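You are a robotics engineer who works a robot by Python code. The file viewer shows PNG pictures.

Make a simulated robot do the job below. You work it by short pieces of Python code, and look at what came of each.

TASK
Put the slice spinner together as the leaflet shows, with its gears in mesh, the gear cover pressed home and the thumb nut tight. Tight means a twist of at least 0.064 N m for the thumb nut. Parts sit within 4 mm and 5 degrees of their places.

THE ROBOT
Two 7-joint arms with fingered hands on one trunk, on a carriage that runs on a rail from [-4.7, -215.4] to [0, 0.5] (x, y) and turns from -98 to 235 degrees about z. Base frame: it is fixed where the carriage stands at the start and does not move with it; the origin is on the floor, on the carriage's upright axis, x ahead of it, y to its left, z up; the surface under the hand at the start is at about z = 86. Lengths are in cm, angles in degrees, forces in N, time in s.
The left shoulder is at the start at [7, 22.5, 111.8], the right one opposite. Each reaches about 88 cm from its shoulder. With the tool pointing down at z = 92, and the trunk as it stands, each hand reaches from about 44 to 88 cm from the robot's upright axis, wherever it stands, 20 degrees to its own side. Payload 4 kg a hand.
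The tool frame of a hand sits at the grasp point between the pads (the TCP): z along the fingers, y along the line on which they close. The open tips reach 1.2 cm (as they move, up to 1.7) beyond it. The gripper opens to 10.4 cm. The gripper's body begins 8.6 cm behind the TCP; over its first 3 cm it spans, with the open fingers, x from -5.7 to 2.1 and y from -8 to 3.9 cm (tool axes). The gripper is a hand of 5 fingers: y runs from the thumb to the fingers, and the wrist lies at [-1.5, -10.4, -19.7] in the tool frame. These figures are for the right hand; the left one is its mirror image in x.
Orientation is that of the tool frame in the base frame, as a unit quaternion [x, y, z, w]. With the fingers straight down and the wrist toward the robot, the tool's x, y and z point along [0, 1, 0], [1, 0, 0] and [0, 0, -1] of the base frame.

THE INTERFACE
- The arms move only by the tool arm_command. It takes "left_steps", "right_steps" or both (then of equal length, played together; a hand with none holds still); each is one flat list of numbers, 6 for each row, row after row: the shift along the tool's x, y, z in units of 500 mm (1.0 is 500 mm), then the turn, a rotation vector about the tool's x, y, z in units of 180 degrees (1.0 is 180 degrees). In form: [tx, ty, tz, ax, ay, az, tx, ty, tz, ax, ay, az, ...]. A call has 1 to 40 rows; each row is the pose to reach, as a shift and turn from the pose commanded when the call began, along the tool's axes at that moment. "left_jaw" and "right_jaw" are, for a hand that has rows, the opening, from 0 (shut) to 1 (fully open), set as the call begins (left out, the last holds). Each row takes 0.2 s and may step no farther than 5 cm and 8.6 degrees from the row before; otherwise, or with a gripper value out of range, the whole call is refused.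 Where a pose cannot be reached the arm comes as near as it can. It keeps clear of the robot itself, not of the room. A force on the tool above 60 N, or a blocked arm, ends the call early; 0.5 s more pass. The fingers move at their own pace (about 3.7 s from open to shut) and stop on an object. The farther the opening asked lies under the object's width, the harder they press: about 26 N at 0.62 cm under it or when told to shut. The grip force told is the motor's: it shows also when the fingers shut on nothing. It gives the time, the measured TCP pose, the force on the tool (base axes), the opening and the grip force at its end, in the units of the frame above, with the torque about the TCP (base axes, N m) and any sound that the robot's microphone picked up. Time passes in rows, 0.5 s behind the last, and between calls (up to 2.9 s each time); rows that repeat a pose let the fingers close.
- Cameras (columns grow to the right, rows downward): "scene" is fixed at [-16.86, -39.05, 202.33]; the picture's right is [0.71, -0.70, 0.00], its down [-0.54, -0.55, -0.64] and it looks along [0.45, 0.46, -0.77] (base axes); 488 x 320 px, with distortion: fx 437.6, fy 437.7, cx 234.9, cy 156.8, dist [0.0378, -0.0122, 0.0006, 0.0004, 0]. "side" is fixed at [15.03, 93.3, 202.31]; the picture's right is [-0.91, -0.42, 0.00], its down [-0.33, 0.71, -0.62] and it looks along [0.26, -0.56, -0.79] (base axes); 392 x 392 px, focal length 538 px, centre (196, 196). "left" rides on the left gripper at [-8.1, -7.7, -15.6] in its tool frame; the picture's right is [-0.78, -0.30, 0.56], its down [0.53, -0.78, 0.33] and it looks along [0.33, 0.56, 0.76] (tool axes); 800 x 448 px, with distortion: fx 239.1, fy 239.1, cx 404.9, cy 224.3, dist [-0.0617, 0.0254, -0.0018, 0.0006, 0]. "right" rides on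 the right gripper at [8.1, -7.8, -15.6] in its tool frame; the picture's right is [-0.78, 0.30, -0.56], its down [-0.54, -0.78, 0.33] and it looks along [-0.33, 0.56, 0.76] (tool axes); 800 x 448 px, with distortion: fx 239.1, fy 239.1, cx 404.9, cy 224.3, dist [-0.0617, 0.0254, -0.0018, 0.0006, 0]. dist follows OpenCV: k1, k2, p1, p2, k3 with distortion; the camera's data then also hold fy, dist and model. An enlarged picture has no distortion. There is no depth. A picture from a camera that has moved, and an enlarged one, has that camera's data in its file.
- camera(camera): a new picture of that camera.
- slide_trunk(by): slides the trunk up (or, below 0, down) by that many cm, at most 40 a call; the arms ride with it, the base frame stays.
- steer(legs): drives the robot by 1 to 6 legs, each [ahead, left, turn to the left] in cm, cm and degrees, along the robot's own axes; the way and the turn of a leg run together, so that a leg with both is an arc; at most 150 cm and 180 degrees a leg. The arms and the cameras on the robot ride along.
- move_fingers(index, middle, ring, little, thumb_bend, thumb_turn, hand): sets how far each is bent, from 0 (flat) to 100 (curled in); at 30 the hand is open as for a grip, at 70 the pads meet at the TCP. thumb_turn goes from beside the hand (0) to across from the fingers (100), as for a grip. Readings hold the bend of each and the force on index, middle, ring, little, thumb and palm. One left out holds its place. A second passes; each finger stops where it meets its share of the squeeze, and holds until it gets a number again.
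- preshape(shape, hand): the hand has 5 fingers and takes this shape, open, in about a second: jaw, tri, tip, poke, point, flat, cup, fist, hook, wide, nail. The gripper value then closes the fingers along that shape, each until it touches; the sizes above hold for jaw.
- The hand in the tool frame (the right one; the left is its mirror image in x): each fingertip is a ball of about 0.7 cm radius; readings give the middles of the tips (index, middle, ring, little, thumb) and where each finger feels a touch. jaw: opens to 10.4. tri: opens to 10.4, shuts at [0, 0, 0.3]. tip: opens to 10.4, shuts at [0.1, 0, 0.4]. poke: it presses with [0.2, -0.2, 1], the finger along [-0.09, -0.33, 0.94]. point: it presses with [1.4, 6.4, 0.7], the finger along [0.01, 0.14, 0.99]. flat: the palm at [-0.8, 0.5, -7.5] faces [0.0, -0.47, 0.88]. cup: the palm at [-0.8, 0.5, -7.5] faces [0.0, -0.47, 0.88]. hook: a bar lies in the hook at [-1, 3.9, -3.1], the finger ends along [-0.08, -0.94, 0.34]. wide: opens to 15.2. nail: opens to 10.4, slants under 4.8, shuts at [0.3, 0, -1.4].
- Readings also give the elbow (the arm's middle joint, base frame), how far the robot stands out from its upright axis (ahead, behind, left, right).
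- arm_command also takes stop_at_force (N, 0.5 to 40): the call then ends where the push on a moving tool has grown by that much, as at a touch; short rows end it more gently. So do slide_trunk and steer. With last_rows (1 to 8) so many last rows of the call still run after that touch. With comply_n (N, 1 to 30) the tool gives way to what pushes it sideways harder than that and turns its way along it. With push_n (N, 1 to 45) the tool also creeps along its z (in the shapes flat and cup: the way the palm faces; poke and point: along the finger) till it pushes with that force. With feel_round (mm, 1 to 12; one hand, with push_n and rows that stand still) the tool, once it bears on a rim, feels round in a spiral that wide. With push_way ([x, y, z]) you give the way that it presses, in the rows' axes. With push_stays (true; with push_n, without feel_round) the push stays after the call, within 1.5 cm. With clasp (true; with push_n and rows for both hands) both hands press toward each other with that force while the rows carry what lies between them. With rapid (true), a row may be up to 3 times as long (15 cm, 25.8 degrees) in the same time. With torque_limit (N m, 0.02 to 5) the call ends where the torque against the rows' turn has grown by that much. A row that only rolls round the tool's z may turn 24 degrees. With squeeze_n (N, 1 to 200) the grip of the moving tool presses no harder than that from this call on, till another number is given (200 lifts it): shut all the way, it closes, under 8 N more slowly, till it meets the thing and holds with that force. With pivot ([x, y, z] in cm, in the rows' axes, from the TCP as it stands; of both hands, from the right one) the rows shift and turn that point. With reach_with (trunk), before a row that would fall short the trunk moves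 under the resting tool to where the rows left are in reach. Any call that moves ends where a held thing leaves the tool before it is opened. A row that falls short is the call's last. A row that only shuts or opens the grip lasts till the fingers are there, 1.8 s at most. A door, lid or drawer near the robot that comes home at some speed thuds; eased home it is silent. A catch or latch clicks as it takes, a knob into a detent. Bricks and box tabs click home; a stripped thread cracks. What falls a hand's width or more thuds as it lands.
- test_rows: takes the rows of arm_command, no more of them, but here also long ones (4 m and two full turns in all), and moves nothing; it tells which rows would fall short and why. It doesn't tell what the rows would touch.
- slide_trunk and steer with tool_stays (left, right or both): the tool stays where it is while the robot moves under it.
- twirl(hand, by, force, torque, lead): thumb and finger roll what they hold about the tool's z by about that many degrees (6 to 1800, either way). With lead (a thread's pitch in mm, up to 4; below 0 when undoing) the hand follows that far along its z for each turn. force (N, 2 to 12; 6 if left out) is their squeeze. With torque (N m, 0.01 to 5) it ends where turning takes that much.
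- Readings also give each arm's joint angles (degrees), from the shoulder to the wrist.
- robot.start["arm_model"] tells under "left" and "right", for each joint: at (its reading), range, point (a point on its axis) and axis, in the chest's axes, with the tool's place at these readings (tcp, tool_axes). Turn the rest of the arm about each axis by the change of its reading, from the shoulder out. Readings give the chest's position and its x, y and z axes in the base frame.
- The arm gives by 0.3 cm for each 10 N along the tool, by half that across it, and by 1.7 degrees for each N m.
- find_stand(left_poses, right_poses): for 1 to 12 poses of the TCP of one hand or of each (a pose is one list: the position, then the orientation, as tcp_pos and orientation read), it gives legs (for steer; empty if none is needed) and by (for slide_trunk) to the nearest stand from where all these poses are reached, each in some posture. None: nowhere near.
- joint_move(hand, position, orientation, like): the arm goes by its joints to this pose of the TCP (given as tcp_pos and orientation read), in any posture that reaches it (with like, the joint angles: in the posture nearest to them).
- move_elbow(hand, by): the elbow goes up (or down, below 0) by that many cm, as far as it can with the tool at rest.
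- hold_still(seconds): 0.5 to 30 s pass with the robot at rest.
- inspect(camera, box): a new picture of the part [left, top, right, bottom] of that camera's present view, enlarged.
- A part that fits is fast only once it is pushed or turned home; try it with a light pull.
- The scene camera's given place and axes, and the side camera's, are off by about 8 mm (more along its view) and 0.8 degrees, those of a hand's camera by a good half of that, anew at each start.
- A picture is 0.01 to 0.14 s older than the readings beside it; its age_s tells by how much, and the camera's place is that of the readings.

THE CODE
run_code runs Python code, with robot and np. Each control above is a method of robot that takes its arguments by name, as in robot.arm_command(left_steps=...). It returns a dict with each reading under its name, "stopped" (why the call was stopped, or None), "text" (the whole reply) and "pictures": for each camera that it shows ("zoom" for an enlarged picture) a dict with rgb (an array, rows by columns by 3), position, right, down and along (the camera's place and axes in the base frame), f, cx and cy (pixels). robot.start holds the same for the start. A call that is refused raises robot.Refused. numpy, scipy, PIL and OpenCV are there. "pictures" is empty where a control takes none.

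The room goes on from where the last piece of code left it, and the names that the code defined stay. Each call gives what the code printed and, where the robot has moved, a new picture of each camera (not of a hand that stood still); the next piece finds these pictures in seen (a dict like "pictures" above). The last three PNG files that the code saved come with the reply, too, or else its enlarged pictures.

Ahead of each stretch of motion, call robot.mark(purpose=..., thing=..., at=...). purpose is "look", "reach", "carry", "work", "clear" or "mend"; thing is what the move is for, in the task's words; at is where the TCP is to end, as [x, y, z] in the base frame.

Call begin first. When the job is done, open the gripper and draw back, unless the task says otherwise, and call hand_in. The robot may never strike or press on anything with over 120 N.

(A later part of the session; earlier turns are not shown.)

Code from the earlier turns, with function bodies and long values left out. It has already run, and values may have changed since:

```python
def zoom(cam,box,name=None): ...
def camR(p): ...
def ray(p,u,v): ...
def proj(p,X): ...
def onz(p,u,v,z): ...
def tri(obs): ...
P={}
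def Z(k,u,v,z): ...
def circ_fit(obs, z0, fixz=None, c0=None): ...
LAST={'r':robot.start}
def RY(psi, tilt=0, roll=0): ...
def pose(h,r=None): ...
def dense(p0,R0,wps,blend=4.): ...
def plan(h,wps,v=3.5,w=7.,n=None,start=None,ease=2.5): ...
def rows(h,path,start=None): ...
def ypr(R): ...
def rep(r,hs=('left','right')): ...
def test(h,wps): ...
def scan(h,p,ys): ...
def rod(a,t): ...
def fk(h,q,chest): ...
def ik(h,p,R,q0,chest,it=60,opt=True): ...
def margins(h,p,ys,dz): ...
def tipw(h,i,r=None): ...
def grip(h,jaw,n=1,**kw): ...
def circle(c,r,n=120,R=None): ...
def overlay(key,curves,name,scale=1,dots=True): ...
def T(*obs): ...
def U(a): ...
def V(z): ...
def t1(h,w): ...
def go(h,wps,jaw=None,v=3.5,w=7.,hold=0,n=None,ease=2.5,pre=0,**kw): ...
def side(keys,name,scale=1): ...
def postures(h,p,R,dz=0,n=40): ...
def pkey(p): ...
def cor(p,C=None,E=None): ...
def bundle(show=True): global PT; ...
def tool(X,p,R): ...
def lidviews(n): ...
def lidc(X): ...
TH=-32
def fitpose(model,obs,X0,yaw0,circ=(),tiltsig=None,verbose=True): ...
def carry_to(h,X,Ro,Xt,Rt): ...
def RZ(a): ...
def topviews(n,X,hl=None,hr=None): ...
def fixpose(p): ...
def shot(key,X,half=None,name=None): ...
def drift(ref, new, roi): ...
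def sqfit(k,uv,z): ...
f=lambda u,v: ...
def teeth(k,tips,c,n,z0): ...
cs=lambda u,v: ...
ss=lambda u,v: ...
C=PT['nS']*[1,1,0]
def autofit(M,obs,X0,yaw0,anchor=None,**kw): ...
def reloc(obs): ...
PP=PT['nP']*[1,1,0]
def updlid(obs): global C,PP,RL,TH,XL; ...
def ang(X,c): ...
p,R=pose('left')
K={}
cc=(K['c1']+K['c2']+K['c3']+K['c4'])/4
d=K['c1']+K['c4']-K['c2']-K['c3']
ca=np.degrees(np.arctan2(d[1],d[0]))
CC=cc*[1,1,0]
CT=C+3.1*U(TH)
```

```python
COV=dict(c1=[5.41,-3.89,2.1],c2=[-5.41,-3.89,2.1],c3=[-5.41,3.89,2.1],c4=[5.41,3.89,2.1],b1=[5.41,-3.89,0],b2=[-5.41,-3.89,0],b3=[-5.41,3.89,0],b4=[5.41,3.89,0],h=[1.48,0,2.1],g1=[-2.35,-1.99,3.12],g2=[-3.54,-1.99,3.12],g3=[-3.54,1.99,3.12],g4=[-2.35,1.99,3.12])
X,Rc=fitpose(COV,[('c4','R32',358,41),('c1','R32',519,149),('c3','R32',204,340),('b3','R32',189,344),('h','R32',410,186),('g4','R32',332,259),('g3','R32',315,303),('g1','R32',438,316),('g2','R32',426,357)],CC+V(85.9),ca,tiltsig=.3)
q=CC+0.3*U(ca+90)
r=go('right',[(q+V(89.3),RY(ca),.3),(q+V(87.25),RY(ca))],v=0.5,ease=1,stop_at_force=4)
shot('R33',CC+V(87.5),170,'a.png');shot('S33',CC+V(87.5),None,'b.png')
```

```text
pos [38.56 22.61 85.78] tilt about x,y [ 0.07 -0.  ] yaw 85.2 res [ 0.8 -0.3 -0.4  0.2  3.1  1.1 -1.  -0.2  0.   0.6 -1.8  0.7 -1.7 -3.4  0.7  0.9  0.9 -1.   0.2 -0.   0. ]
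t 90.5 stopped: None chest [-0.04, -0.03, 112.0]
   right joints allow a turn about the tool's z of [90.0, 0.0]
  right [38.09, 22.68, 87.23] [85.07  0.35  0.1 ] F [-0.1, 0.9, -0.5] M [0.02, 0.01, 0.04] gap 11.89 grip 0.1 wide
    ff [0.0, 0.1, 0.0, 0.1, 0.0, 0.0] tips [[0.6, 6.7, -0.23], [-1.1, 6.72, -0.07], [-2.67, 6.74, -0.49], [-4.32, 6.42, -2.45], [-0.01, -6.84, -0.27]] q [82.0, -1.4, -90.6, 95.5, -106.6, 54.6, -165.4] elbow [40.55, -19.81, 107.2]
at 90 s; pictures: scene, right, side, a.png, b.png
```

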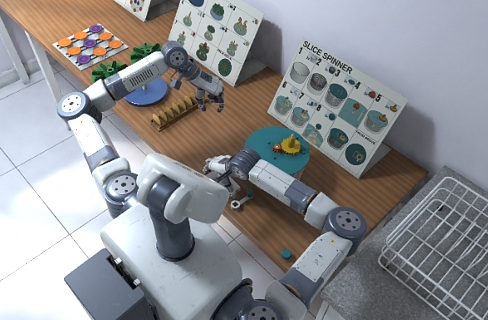

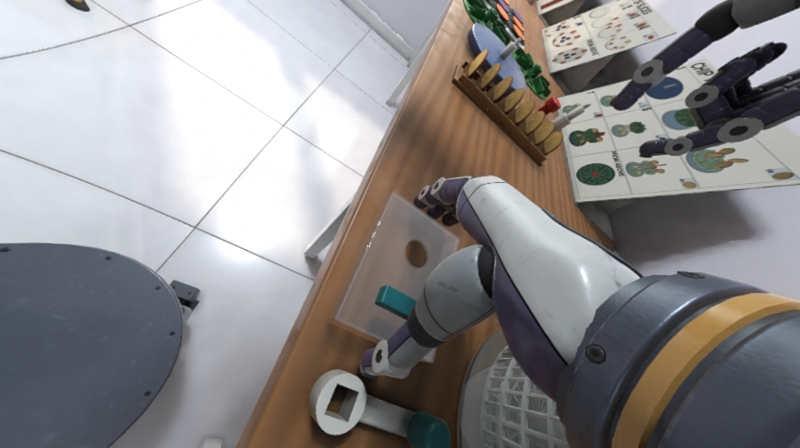

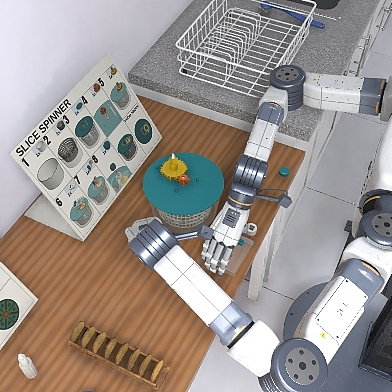

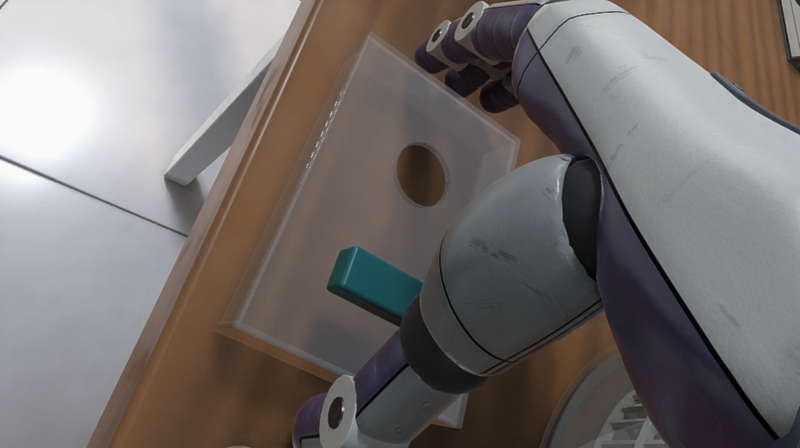

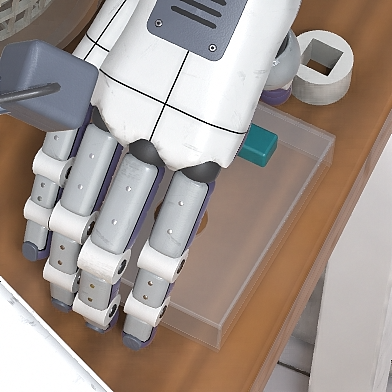

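```python
r=grip('right',0.655,3,squeeze_n=16)
shot('R34',CC+V(87.5),170,'a.png');shot('S34',CC+V(87.5),None,'b.png');shot('L34',CC+V(87.5),110,'c.png')
```

```text
t 91.8 stopped: None chest [-0.05, -0.03, 112.0]
   left_mean force [-0.06, -0.39, -0.1]
   right_mean force [0.08, -0.17, 0.68]
   right_touch [[0.77, 5.32, -0.81], [-1.06, 5.29, 0.24], [-2.67, 5.3, -0.05], None, [0.1, -5.58, -0.77]]
   right joints allow a turn about the tool's z of [90.0, 0.0]
  right [37.98, 22.81, 87.31] [85.07  0.23 -0.01] F [-0.3, -0.1, 0.2] M [0.06, 0.0, 0.01] gap 10.89 grip 15.9 wide
    ff [8.0, 3.2, 2.8, 0.0, 14.2, 0.1] tips [[0.59, 5.93, 0.21], [-1.08, 5.89, 0.3], [-2.7, 5.8, 0.03], [-4.29, 5.49, -1.79], [0.05, -5.97, 0.1]] q [82.0, -1.3, -90.6, 95.6, -106.7, 54.5, -165.4] elbow [40.55, -19.81, 107.2]
at 92 s; pictures: scene, right, side, a.png, b.png, c.png
```

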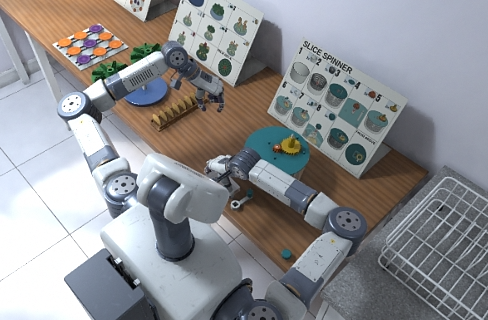

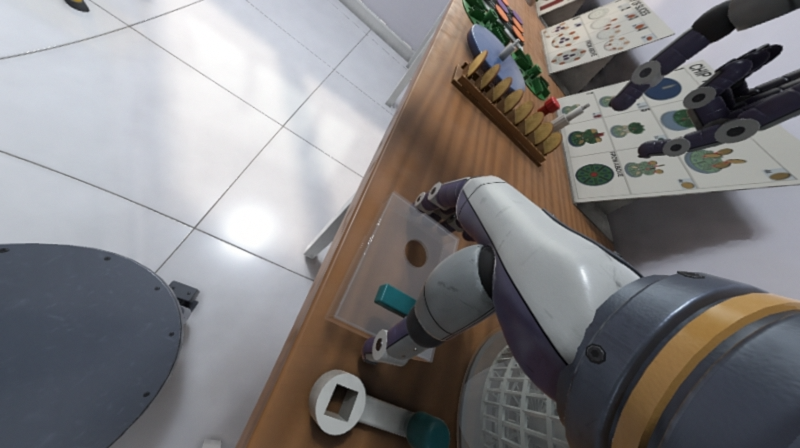

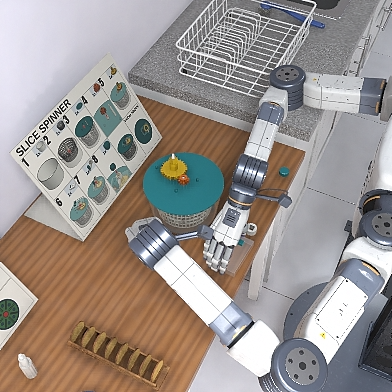

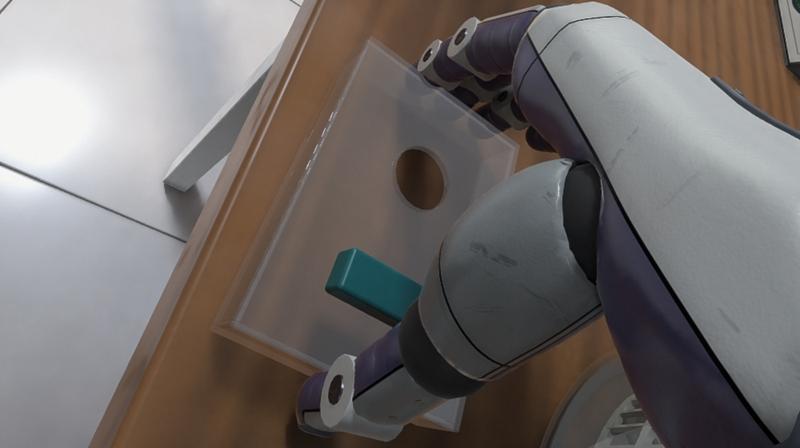

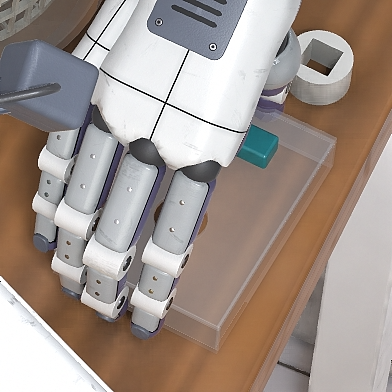

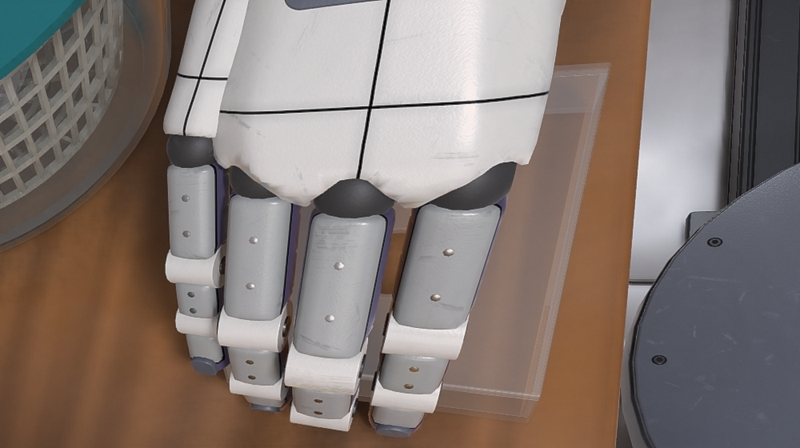

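```python
X,Rc=fitpose(COV,[('c4','R34',371,36),('c1','R34',520,145),('c3','R34',229,327),('b3','R34',211,330),('h','R34',423,178),('g4','R34',354,246),('g3','R34',338,289),('c2','R34',459,432),('c3','S34',335.5,136),('c4','S34',220,329),('g4','S34',265,153),('c3','L34',610,62),('c4','L34',540,399)],CC+V(85.9),ca,tiltsig=.2)
CT=C+3.1*U(TH); p,R=pose('right'); print(tool(X,p,R))
pt,Rt=carry_to('right',X,Rc,CT+V(102.3),RZ(TH));print(pt,ypr(Rt))
robot.mark(purpose='carry',thing='gear cover',at=(pt-V(5)).tolist())
W=[(p+V(5),R,2),([37.8,21.5,103],RY(65),4),([47,17,107],RY(18),6),(pt+V(3.2),Rt,1.2),(pt,Rt)];print(t1('right',W))
r=go('right',W,v=2.8,w=6.5,ease=3.5,hold=1)
topviews(35,CT+V(101.5),100,170)
```

```text
pos [38.44 22.69 85.9 ] tilt about x,y [-0.15 -0.14] yaw 84.73 res [-0.6 -2.4 -0.1 -1.3  2.7  0.7 -2.9  0.2 -0.9 -1.4 -1.2  0.3 -0.3 -2.7 -0.9  0.9 -1.4  1.3 -3.1 -1.5 -1.3  4.2 -0.7 -2.9 -0.8 -3.7 -0.8 -0.7 -0. ]
[-0.47 -0.07  1.42]
[ 58.246  13.197 103.716] [-31.21   0.09   0.14]
every row is in reach
t 97.5 stopped: None chest [0.02, -0.03, 111.89]
   right_touch [[0.34, 5.14, 1.01], [-1.14, 5.61, 0.26], [-2.67, 5.46, -0.32], [-4.06, 4.96, -1.2], [0.03, -5.2, -0.24]]
   right joints allow a turn about the tool's z of [10.0, -90.0]
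  right [58.41, 13.14, 103.78] [-30.92   0.14   0.21] F [-0.4, 0.2, -1.5] M [0.0, -0.07, 0.0] gap 9.85 grip 2.4 wide
    ff [1.1, 6.6, 0.6, 1.3, 6.8, 0.1] tips [[0.63, 5.23, 0.49], [-1.1, 6.03, 0.3], [-2.66, 6.14, -0.09], [-4.25, 5.08, -1.62], [-0.06, -6.02, 0.04]] q [108.9, -12.8, -94.6, 61.7, -105.7, 99.6, -78.5] elbow [38.18, -12.89, 121.95]
at 98 s; pictures: scene, right, side, a.png, b.png, c.png
```

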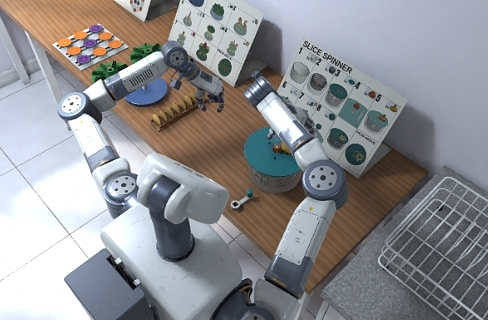

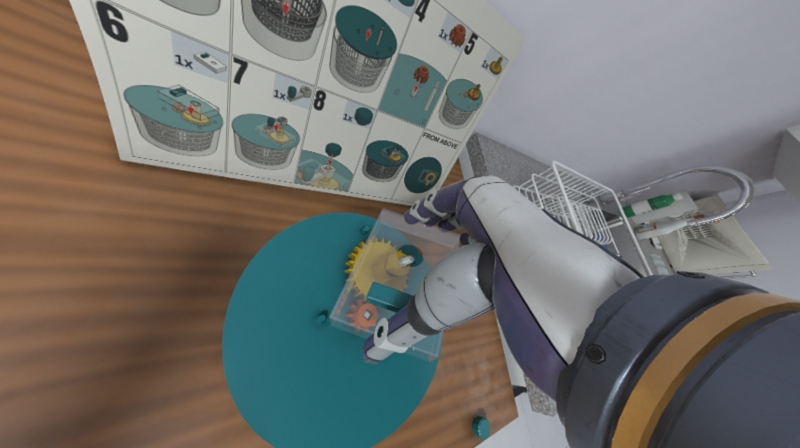

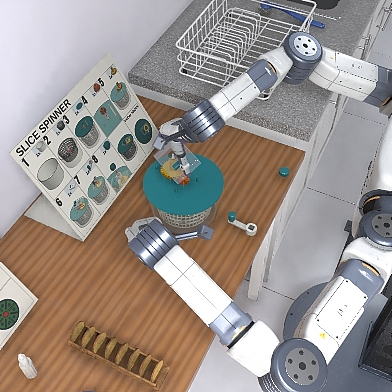

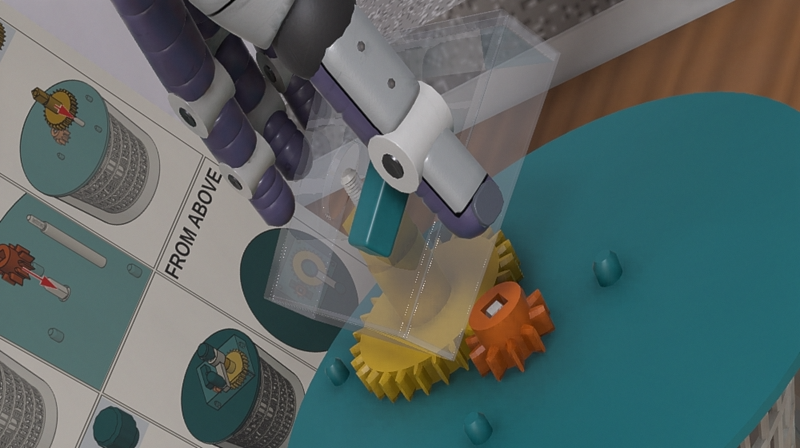

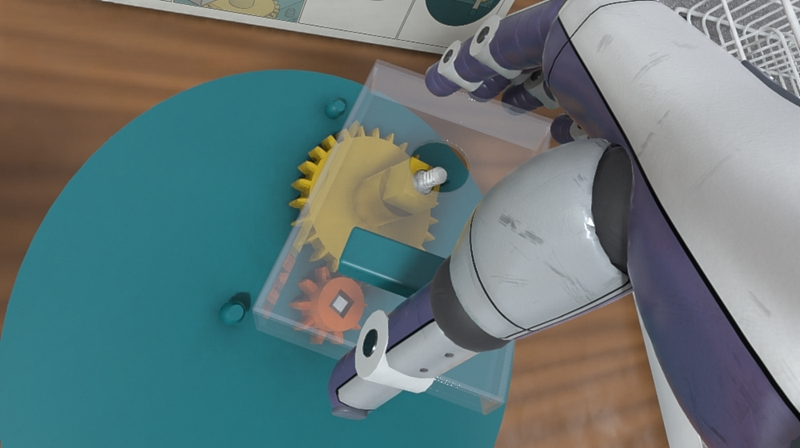

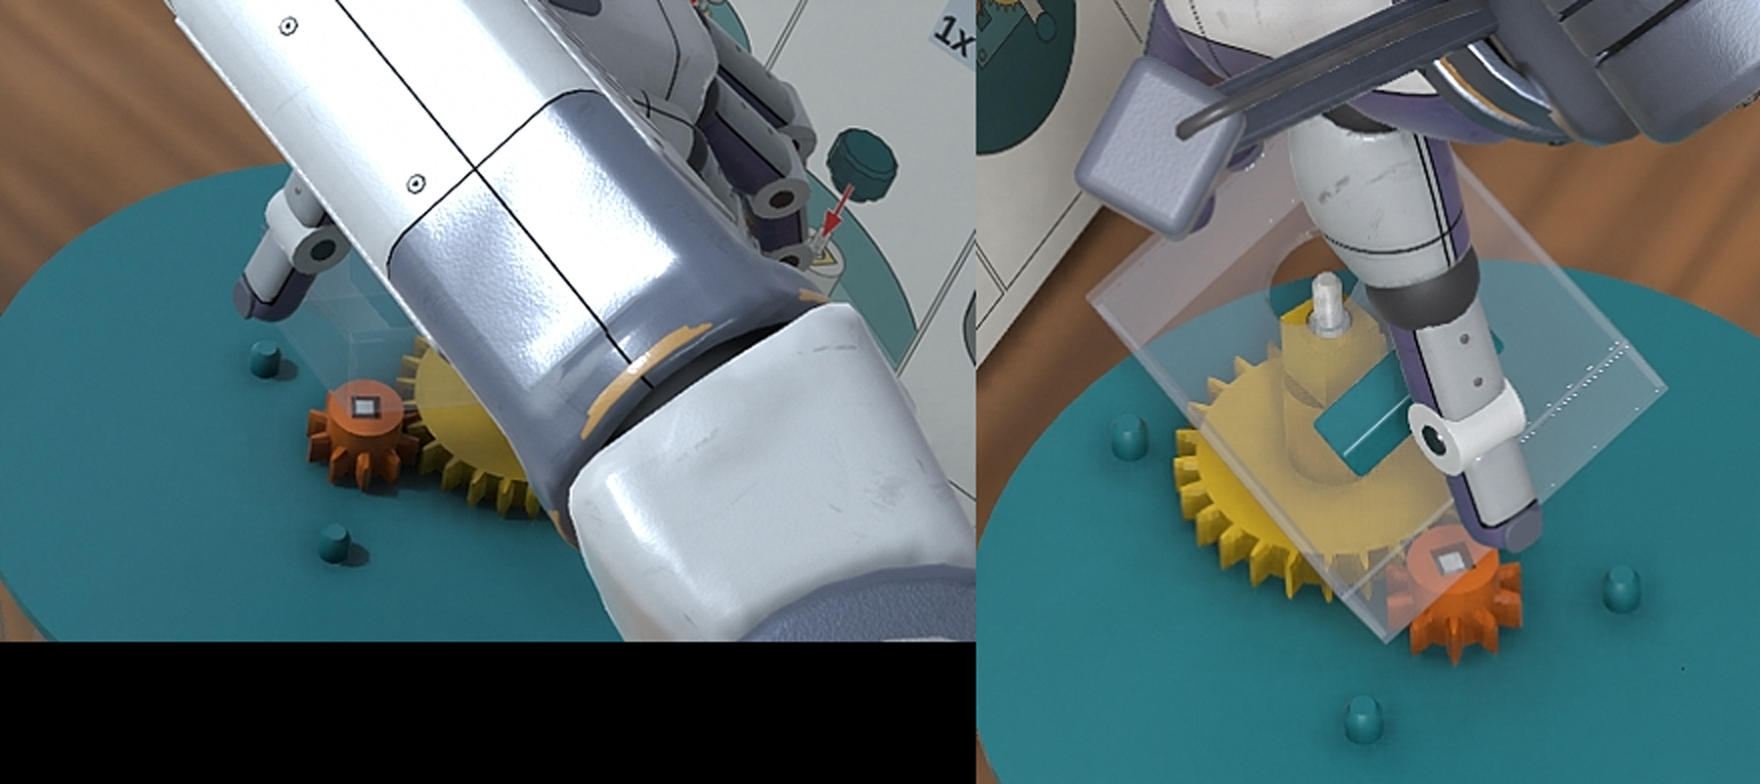

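```python
reloc([('nA','R35',339,104),('nC','R35',235,313)]);reloc([('nA','L35',333,365),('nC','L35',474,419),('nD','L35',604,258)])
X,Rc=fitpose(COV,[('c4','R35',378,60),('c3','R35',254,311),('c2','R35',504,403),('h','R35',440,168),('g4','R35',355,226),('g3','R35',340,261),('c4','S35')+ss(1085,297),('c3','S35')+ss(1347,601),('b3','S35')+ss(1387,644),('b2','S35')+ss(1668,389),('c2','S35')+ss(1626,340),('g4','S35')+ss(1311,420),('g3','S35')+ss(1342,455),('c4','L35',264,297),('c3','L35',405,340),('b3','L35',455,361),('b2','L35',560,53),('c2','L35',507,10),('g4','L35',347,242),('g3','L35',364,247)],CT+V(102.3),TH)
p,R=pose('right');print(tool(X,p,R),(RY(0)*R.inv()*Rc).as_euler('xyz',degrees=True))
for i in range(5): print(i,Rc.inv().apply(tipw('right',i)-X).round(2),Rc.inv().apply(p+R.apply(LAST['r']['right_touch'][i])-X).round(2))
print('hole',X+Rc.apply(COV['h']),PT['nP'],Rc.inv().apply(PT['nP']-X))
def boxc(X,Rc):
    E=[('c1','c2'),('c2','c3'),('c3','c4'),('c4','c1'),('b1','b2'),('b2','b3'),('b3','b4'),('b4','b1')]
    L=[X+Rc.apply(np.linspace(COV[a],COV[b],20)) for a,b in E]
    return [np.vstack(L[:4]),np.vstack(L[4:]),X+Rc.apply(circle(COV['h'],1.14,24))]
overlay('L35',boxc(X,Rc),'a.png',1.5);overlay('R35',boxc(X,Rc),'b.png',1.5)
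p1,R1=carry_to('right',X,Rc,CT+V(101.7),RZ(TH));print(p1,ypr(R1));print(test('right',[(p1,R1),(p1-V(3.7),R1)]))
```

```text
reloc [ 0.04 -0.06 -0.01 -0.02 -0.   -0.02] before [ 1.  0.  2. -3.] after [ 0.   1.   0.4 -1.1]
reloc [ 0.03 -0.04  0.14 -0.26 -0.1  -0.02] before [-5. -8. -4. -6. -3. -8.] after [-0.4 -1.2 -0.6  0.4  0.3 -0.2]
pos [ 57.7   12.09 101.7 ] tilt about x,y [-19.64  18.19] yaw -32.26 res [-0.7 -3.4 -2.9 -0.8  2.9  1.8  0.9 -4.4 -1.3 -1.1 -1.  -0.8 -0.1 -1.4 -3.4 -1.8 -0.2 -0.3  0.7 -0.5  0.3 -0.7  0.4  1.5 -0.5  1.   1.1  0.7 -2.6 -2.5  1.4
  0.6  3.7 -0.4  0.1 -0.3  2.1  1.7  2.9 -0.6 -0. ]
[-1.28 -0.07  2.08] [-26.592   4.577  -2.465]
0 [5.07 1.01 2.74] [5.03 0.98 2.14]
1 [ 5.92 -0.62  2.22] [ 5.5  -0.67  2.2 ]
2 [ 6.07 -2.19  1.88] [ 5.37 -2.3   2.02]
3 [ 4.96 -4.3   2.44] [ 4.86 -3.94  2.14]
4 [-6.14  0.16  1.82] [-5.35  0.12  2.18]
hole [ 59.572  11.972 103.449] [ 59.208  12.063 103.548] [ 1.118 -0.142  2.107]
[ 57.923  13.103 104.126] [-31.39  -5.19  26.49]
every row is in reach
right fingertips at the last pose, as now bent (base frame): [[62.7, 11.1, 100.7], [62.6, 9.2, 100.2], [61.8, 7.8, 99.9], [59.8, 6.6, 100.4], [52.8, 16.3, 99.8]]
at 98 s; pictures: scene, side, a.png, b.png
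```

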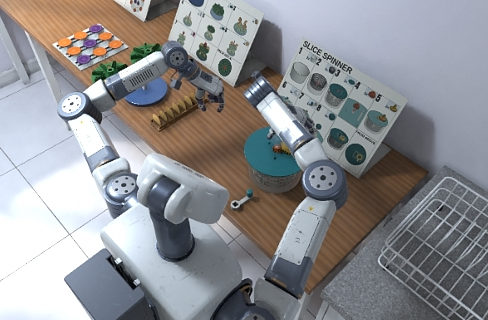

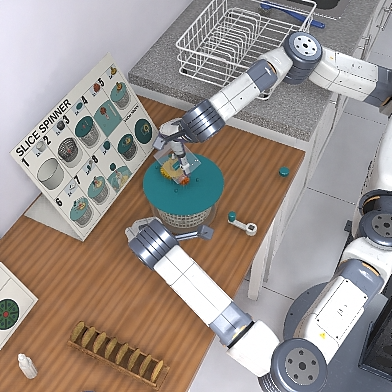

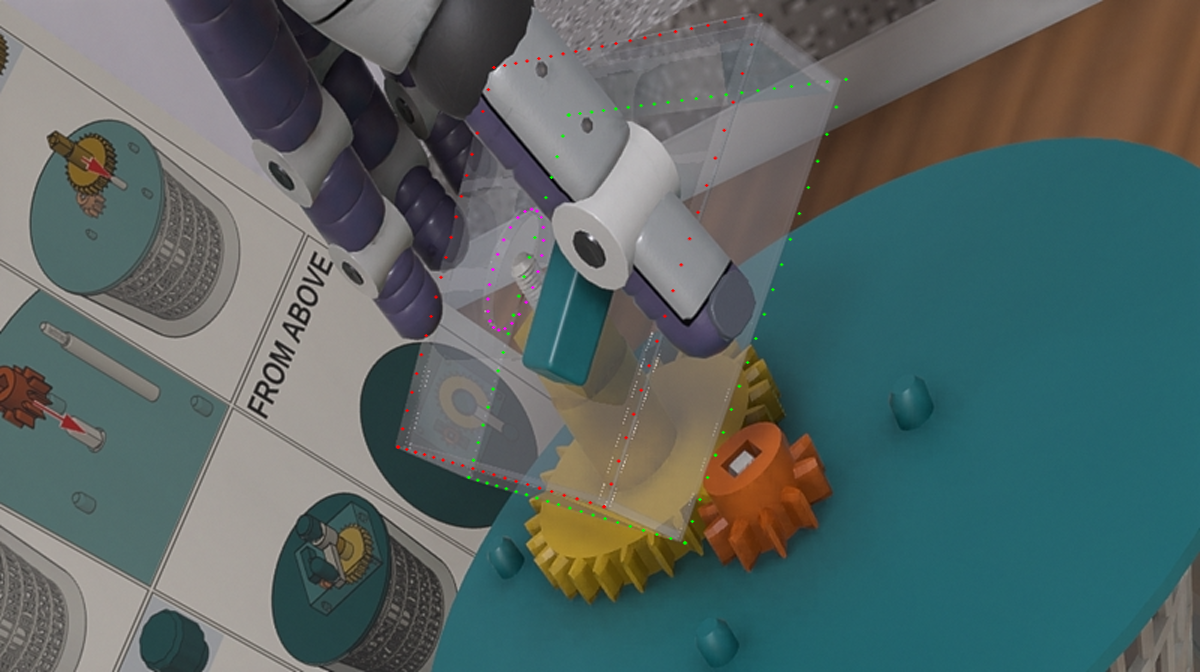

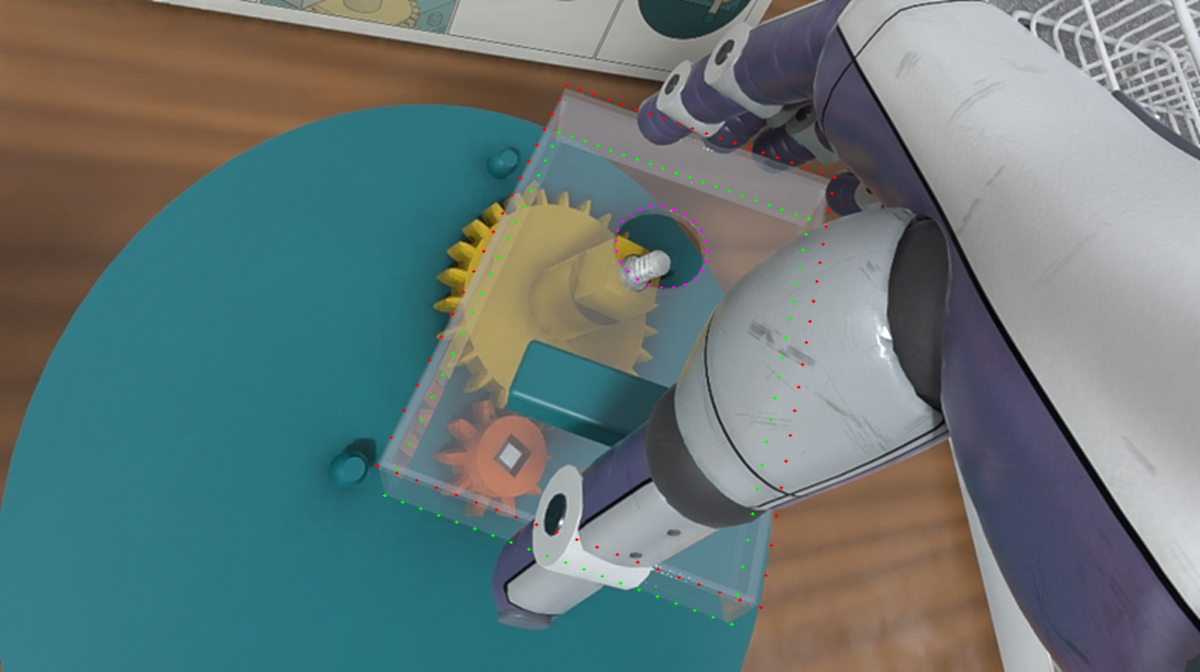

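```python
p1,R1=carry_to('right',X,Rc,CT+V(100.9),RZ(TH))
robot.mark(purpose='mend',thing='gear cover',at=p1.tolist())
r=go('right',[(p1,R1)],v=0.5,w=4.5,ease=2)
topviews(36,CT+V(101),100,170)
```

```text
t 99.7 stopped: None chest [0.03, -0.02, 111.89]
   right_touch [[0.34, 5.21, 1.06], [-1.05, 5.41, 0.35], [-2.77, 5.47, -0.35], [-3.95, 5.01, -1.21], [-0.06, -5.37, -0.19]]
   right joints allow a turn about the tool's z of [270.0, -180.0]
  right [57.88, 13.14, 103.23] [-31.42  -5.29  26.54] F [0.1, -0.3, 0.1] M [-0.04, 0.01, -0.01] gap 10.17 grip 2.8 wide
    ff [0.8, 5.4, 0.9, 0.7, 5.5, 0.1] tips [[0.62, 5.3, 0.54], [-1.1, 5.97, 0.23], [-2.78, 6.03, -0.03], [-4.35, 4.99, -1.62], [0.03, -6.06, 0.08]] q [107.1, 1.1, -95.5, 91.3, -122.0, 88.0, -48.7] elbow [39.9, -20.98, 121.69]
at 100 s; pictures: scene, right, side, a.png, b.png, c.png
```

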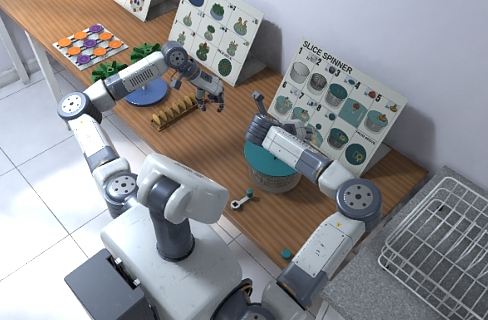

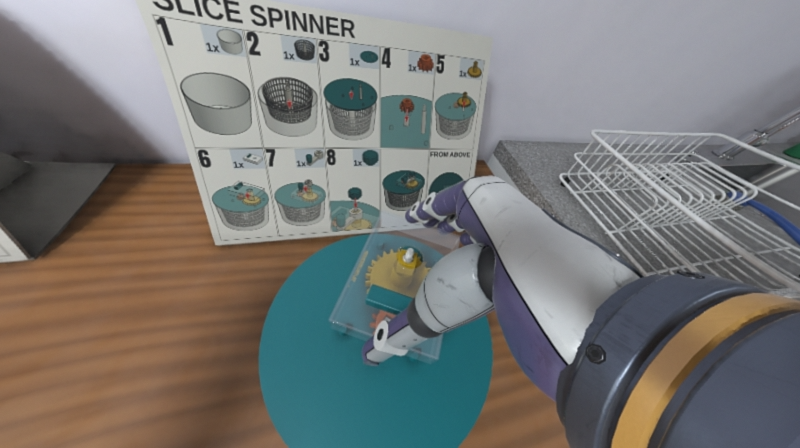

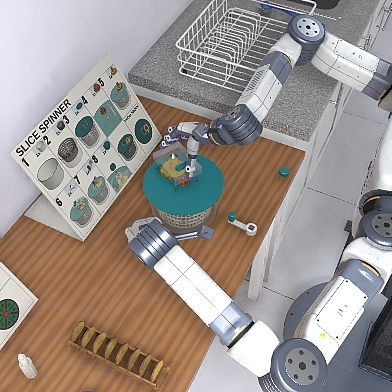

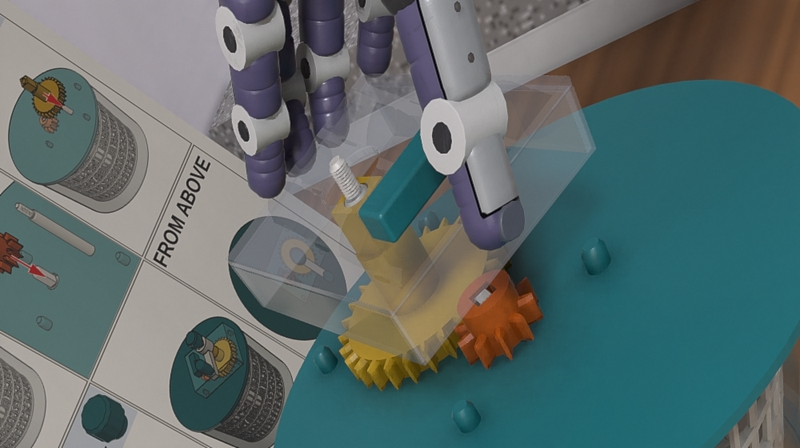

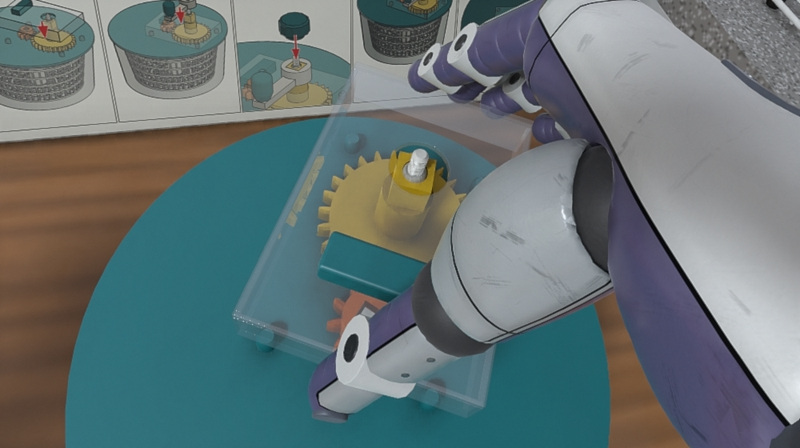

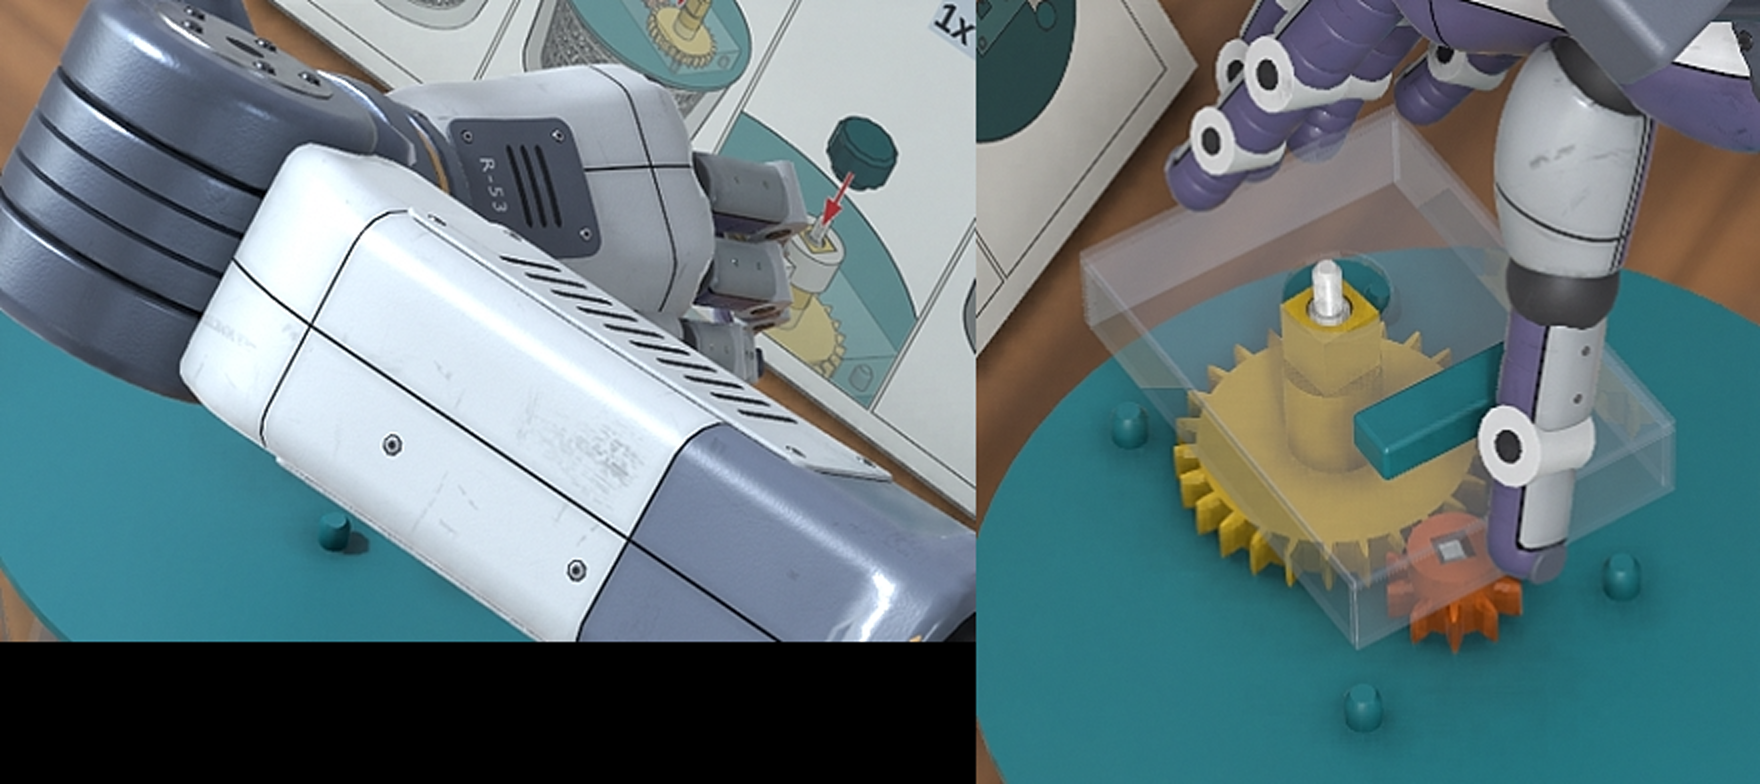

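```python
reloc([('nP','R36',421,155),('nA','R36',354,138)]);reloc([('nA','L36',321,352),('nC','L36',462,407),('nD','L36',591,246),('nP','L36',336,162)])
X,Rc=fitpose(COV,[('c3','R36',233,314),('c2','R36',485,409),('c4','R36',358,64),('g4','R36',333,231),('g3','R36',318,266),('c4','S36')+ss(1080,257),('b4','S36')+ss(1086,320),('c1','S36')+ss(1394,106),('c3','S36')+ss(1354,589),('b3','S36')+ss(1357,649),('b2','S36')+ss(1673,487),('c2','S36')+ss(1675,427),('g4','S36')+ss(1353,411),('g3','S36')+ss(1385,450),('h','S36')+ss(1340,298),('c4','L36',228,263),('b4','L36',264,307),('c3','L36',390,318),('b3','L36',421,365),('b2','L36',596,150),('c2','L36',568,76),('g4','L36',358,207),('g3','L36',377,213)],CT+V(101),TH)
print('hole',X+Rc.apply(COV['h']),PT['nP'],CT)
overlay('S36',boxc(X,Rc),'a.png',2.5);overlay('R36',boxc(X,Rc),'b.png',1.5)
```

```text
reloc [ 0.05 -0.12  0.06 -0.    0.   -0.01] before [ 4. -4.  2. -2.] after [ 0.9 -1.1  0.1  0.2]
reloc [ 0.01 -0.05  0.13 -0.22 -0.07 -0.02] before [-4. -7. -4. -6. -1. -8. -3. -7.] after [-0.9 -0.7 -1.1 -0.   0.9 -0.7  0.4  0.5]
pos [ 57.74  12.83 100.78] tilt about x,y [0.17 0.32] yaw -31.68 res [-2.6  0.7  0.8  0.5 -0.9 -2.7 -0.  -1.7  0.2 -1.4 -0.1 -1.5  0.2  1.2  0.   0.6 -0.1 -4.1  0.2 -0.5  1.3  1.   0.5 -3.  -0.7  1.1 -1.1 -0.1 -1.6 -2.5  0.3
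 -1.9  0.2  0.4 -1.1 -7.6  3.7  0.5  2.1 -1.4  3.5  1.6 -1.1  6.4  1.2  4.4 -0. ]
hole [ 59.013  12.046 102.874] [ 59.208  12.063 103.548] [57.944 12.839  0.   ]
at 100 s; pictures: a.png, b.png
```

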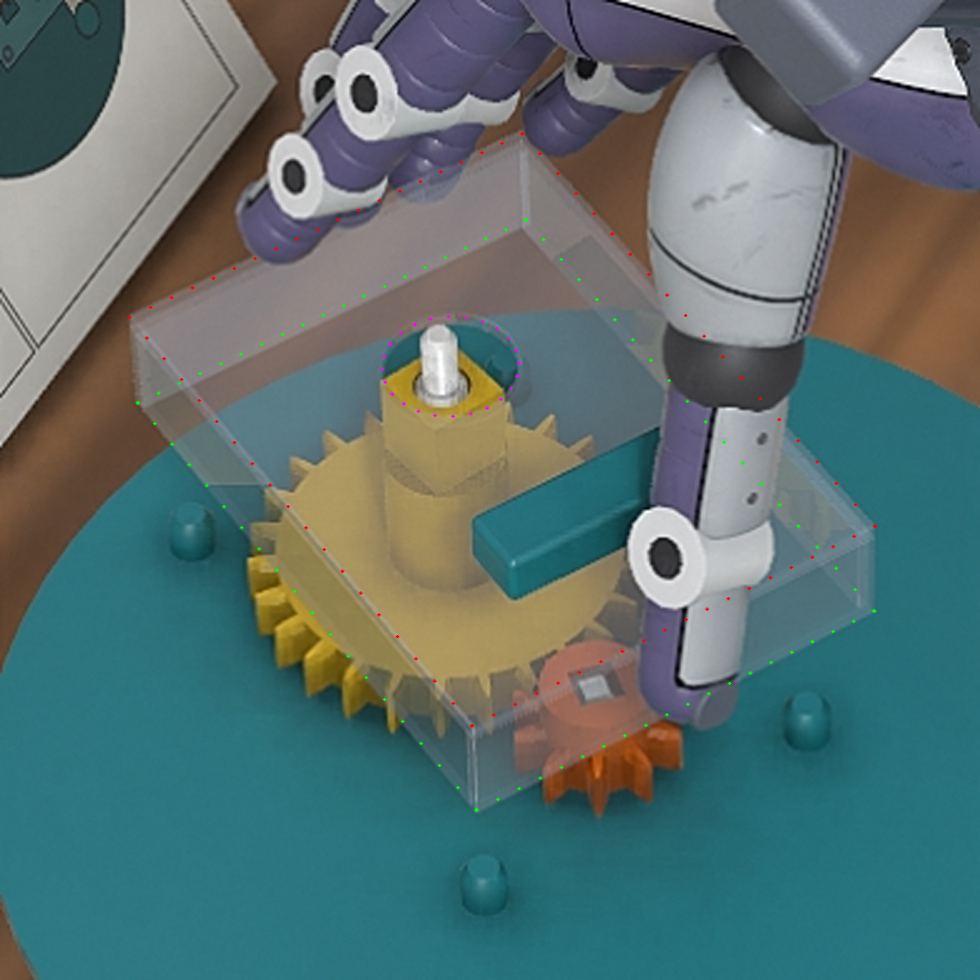

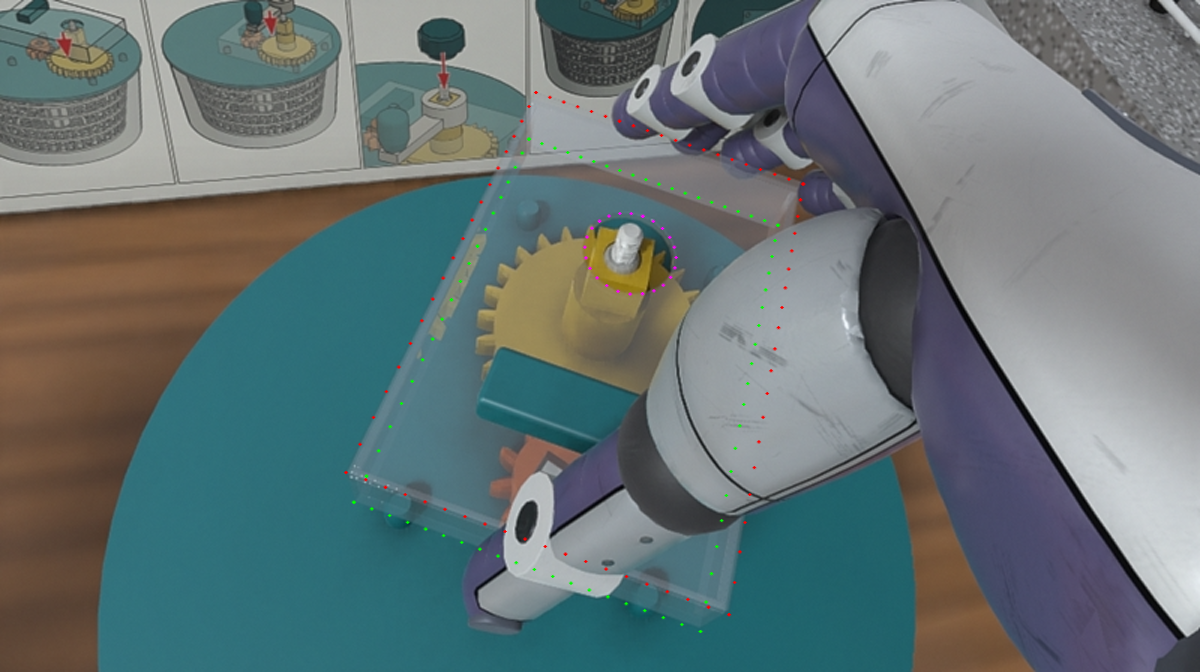

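```python
p1,R1=carry_to('right',X,Rc,CT+V(100.7),RZ(TH))
robot.mark(purpose='carry',thing='gear cover',at=(p1-V(3.2)).tolist())
r=go('right',[(p1,R1,.03),(p1-V(2.25),R1)],v=0.25,ease=1,stop_at_force=2.5)
topviews(37,CT+V(99.5),100,170)
```

```text
t 102.3 stopped: stopped in row 11 (right hand): the force on the tool changed by as much as was asked; the commanded pose now lies on the row's line, as far along as the tool got chest [0.03, -0.07, 111.89]
   right_touch [[0.36, 5.15, 1.14], [-1.07, 5.1, 0.44], None, None, [-0.33, -5.45, 0.87]]
   right joints allow a turn about the tool's z of [280.0, -180.0]
   stopped in row 11 (right hand) the force on the tool changed by as much as was asked; the commanded pose now lies on the row's line, as far along as the tool got
  right [58.17, 13.04, 101.48] [-31.66  -5.18  26.45] F [1.1, -0.5, 2.0] M [0.06, 0.18, 0.07] gap 9.6 grip 5.4 wide
    ff [0.3, 3.7, 0.0, 0.3, 2.7, 0.0] tips [[0.56, 5.13, 0.5], [-1.12, 5.57, 0.39], [-2.62, 5.71, -0.01], [-4.3, 5.02, -1.56], [0.01, -5.32, 0.3]] q [105.6, 1.1, -96.8, 91.4, -123.4, 87.0, -47.6] elbow [39.77, -21.21, 120.56]
at 102 s; pictures: scene, right, side, a.png, b.png, c.png
```

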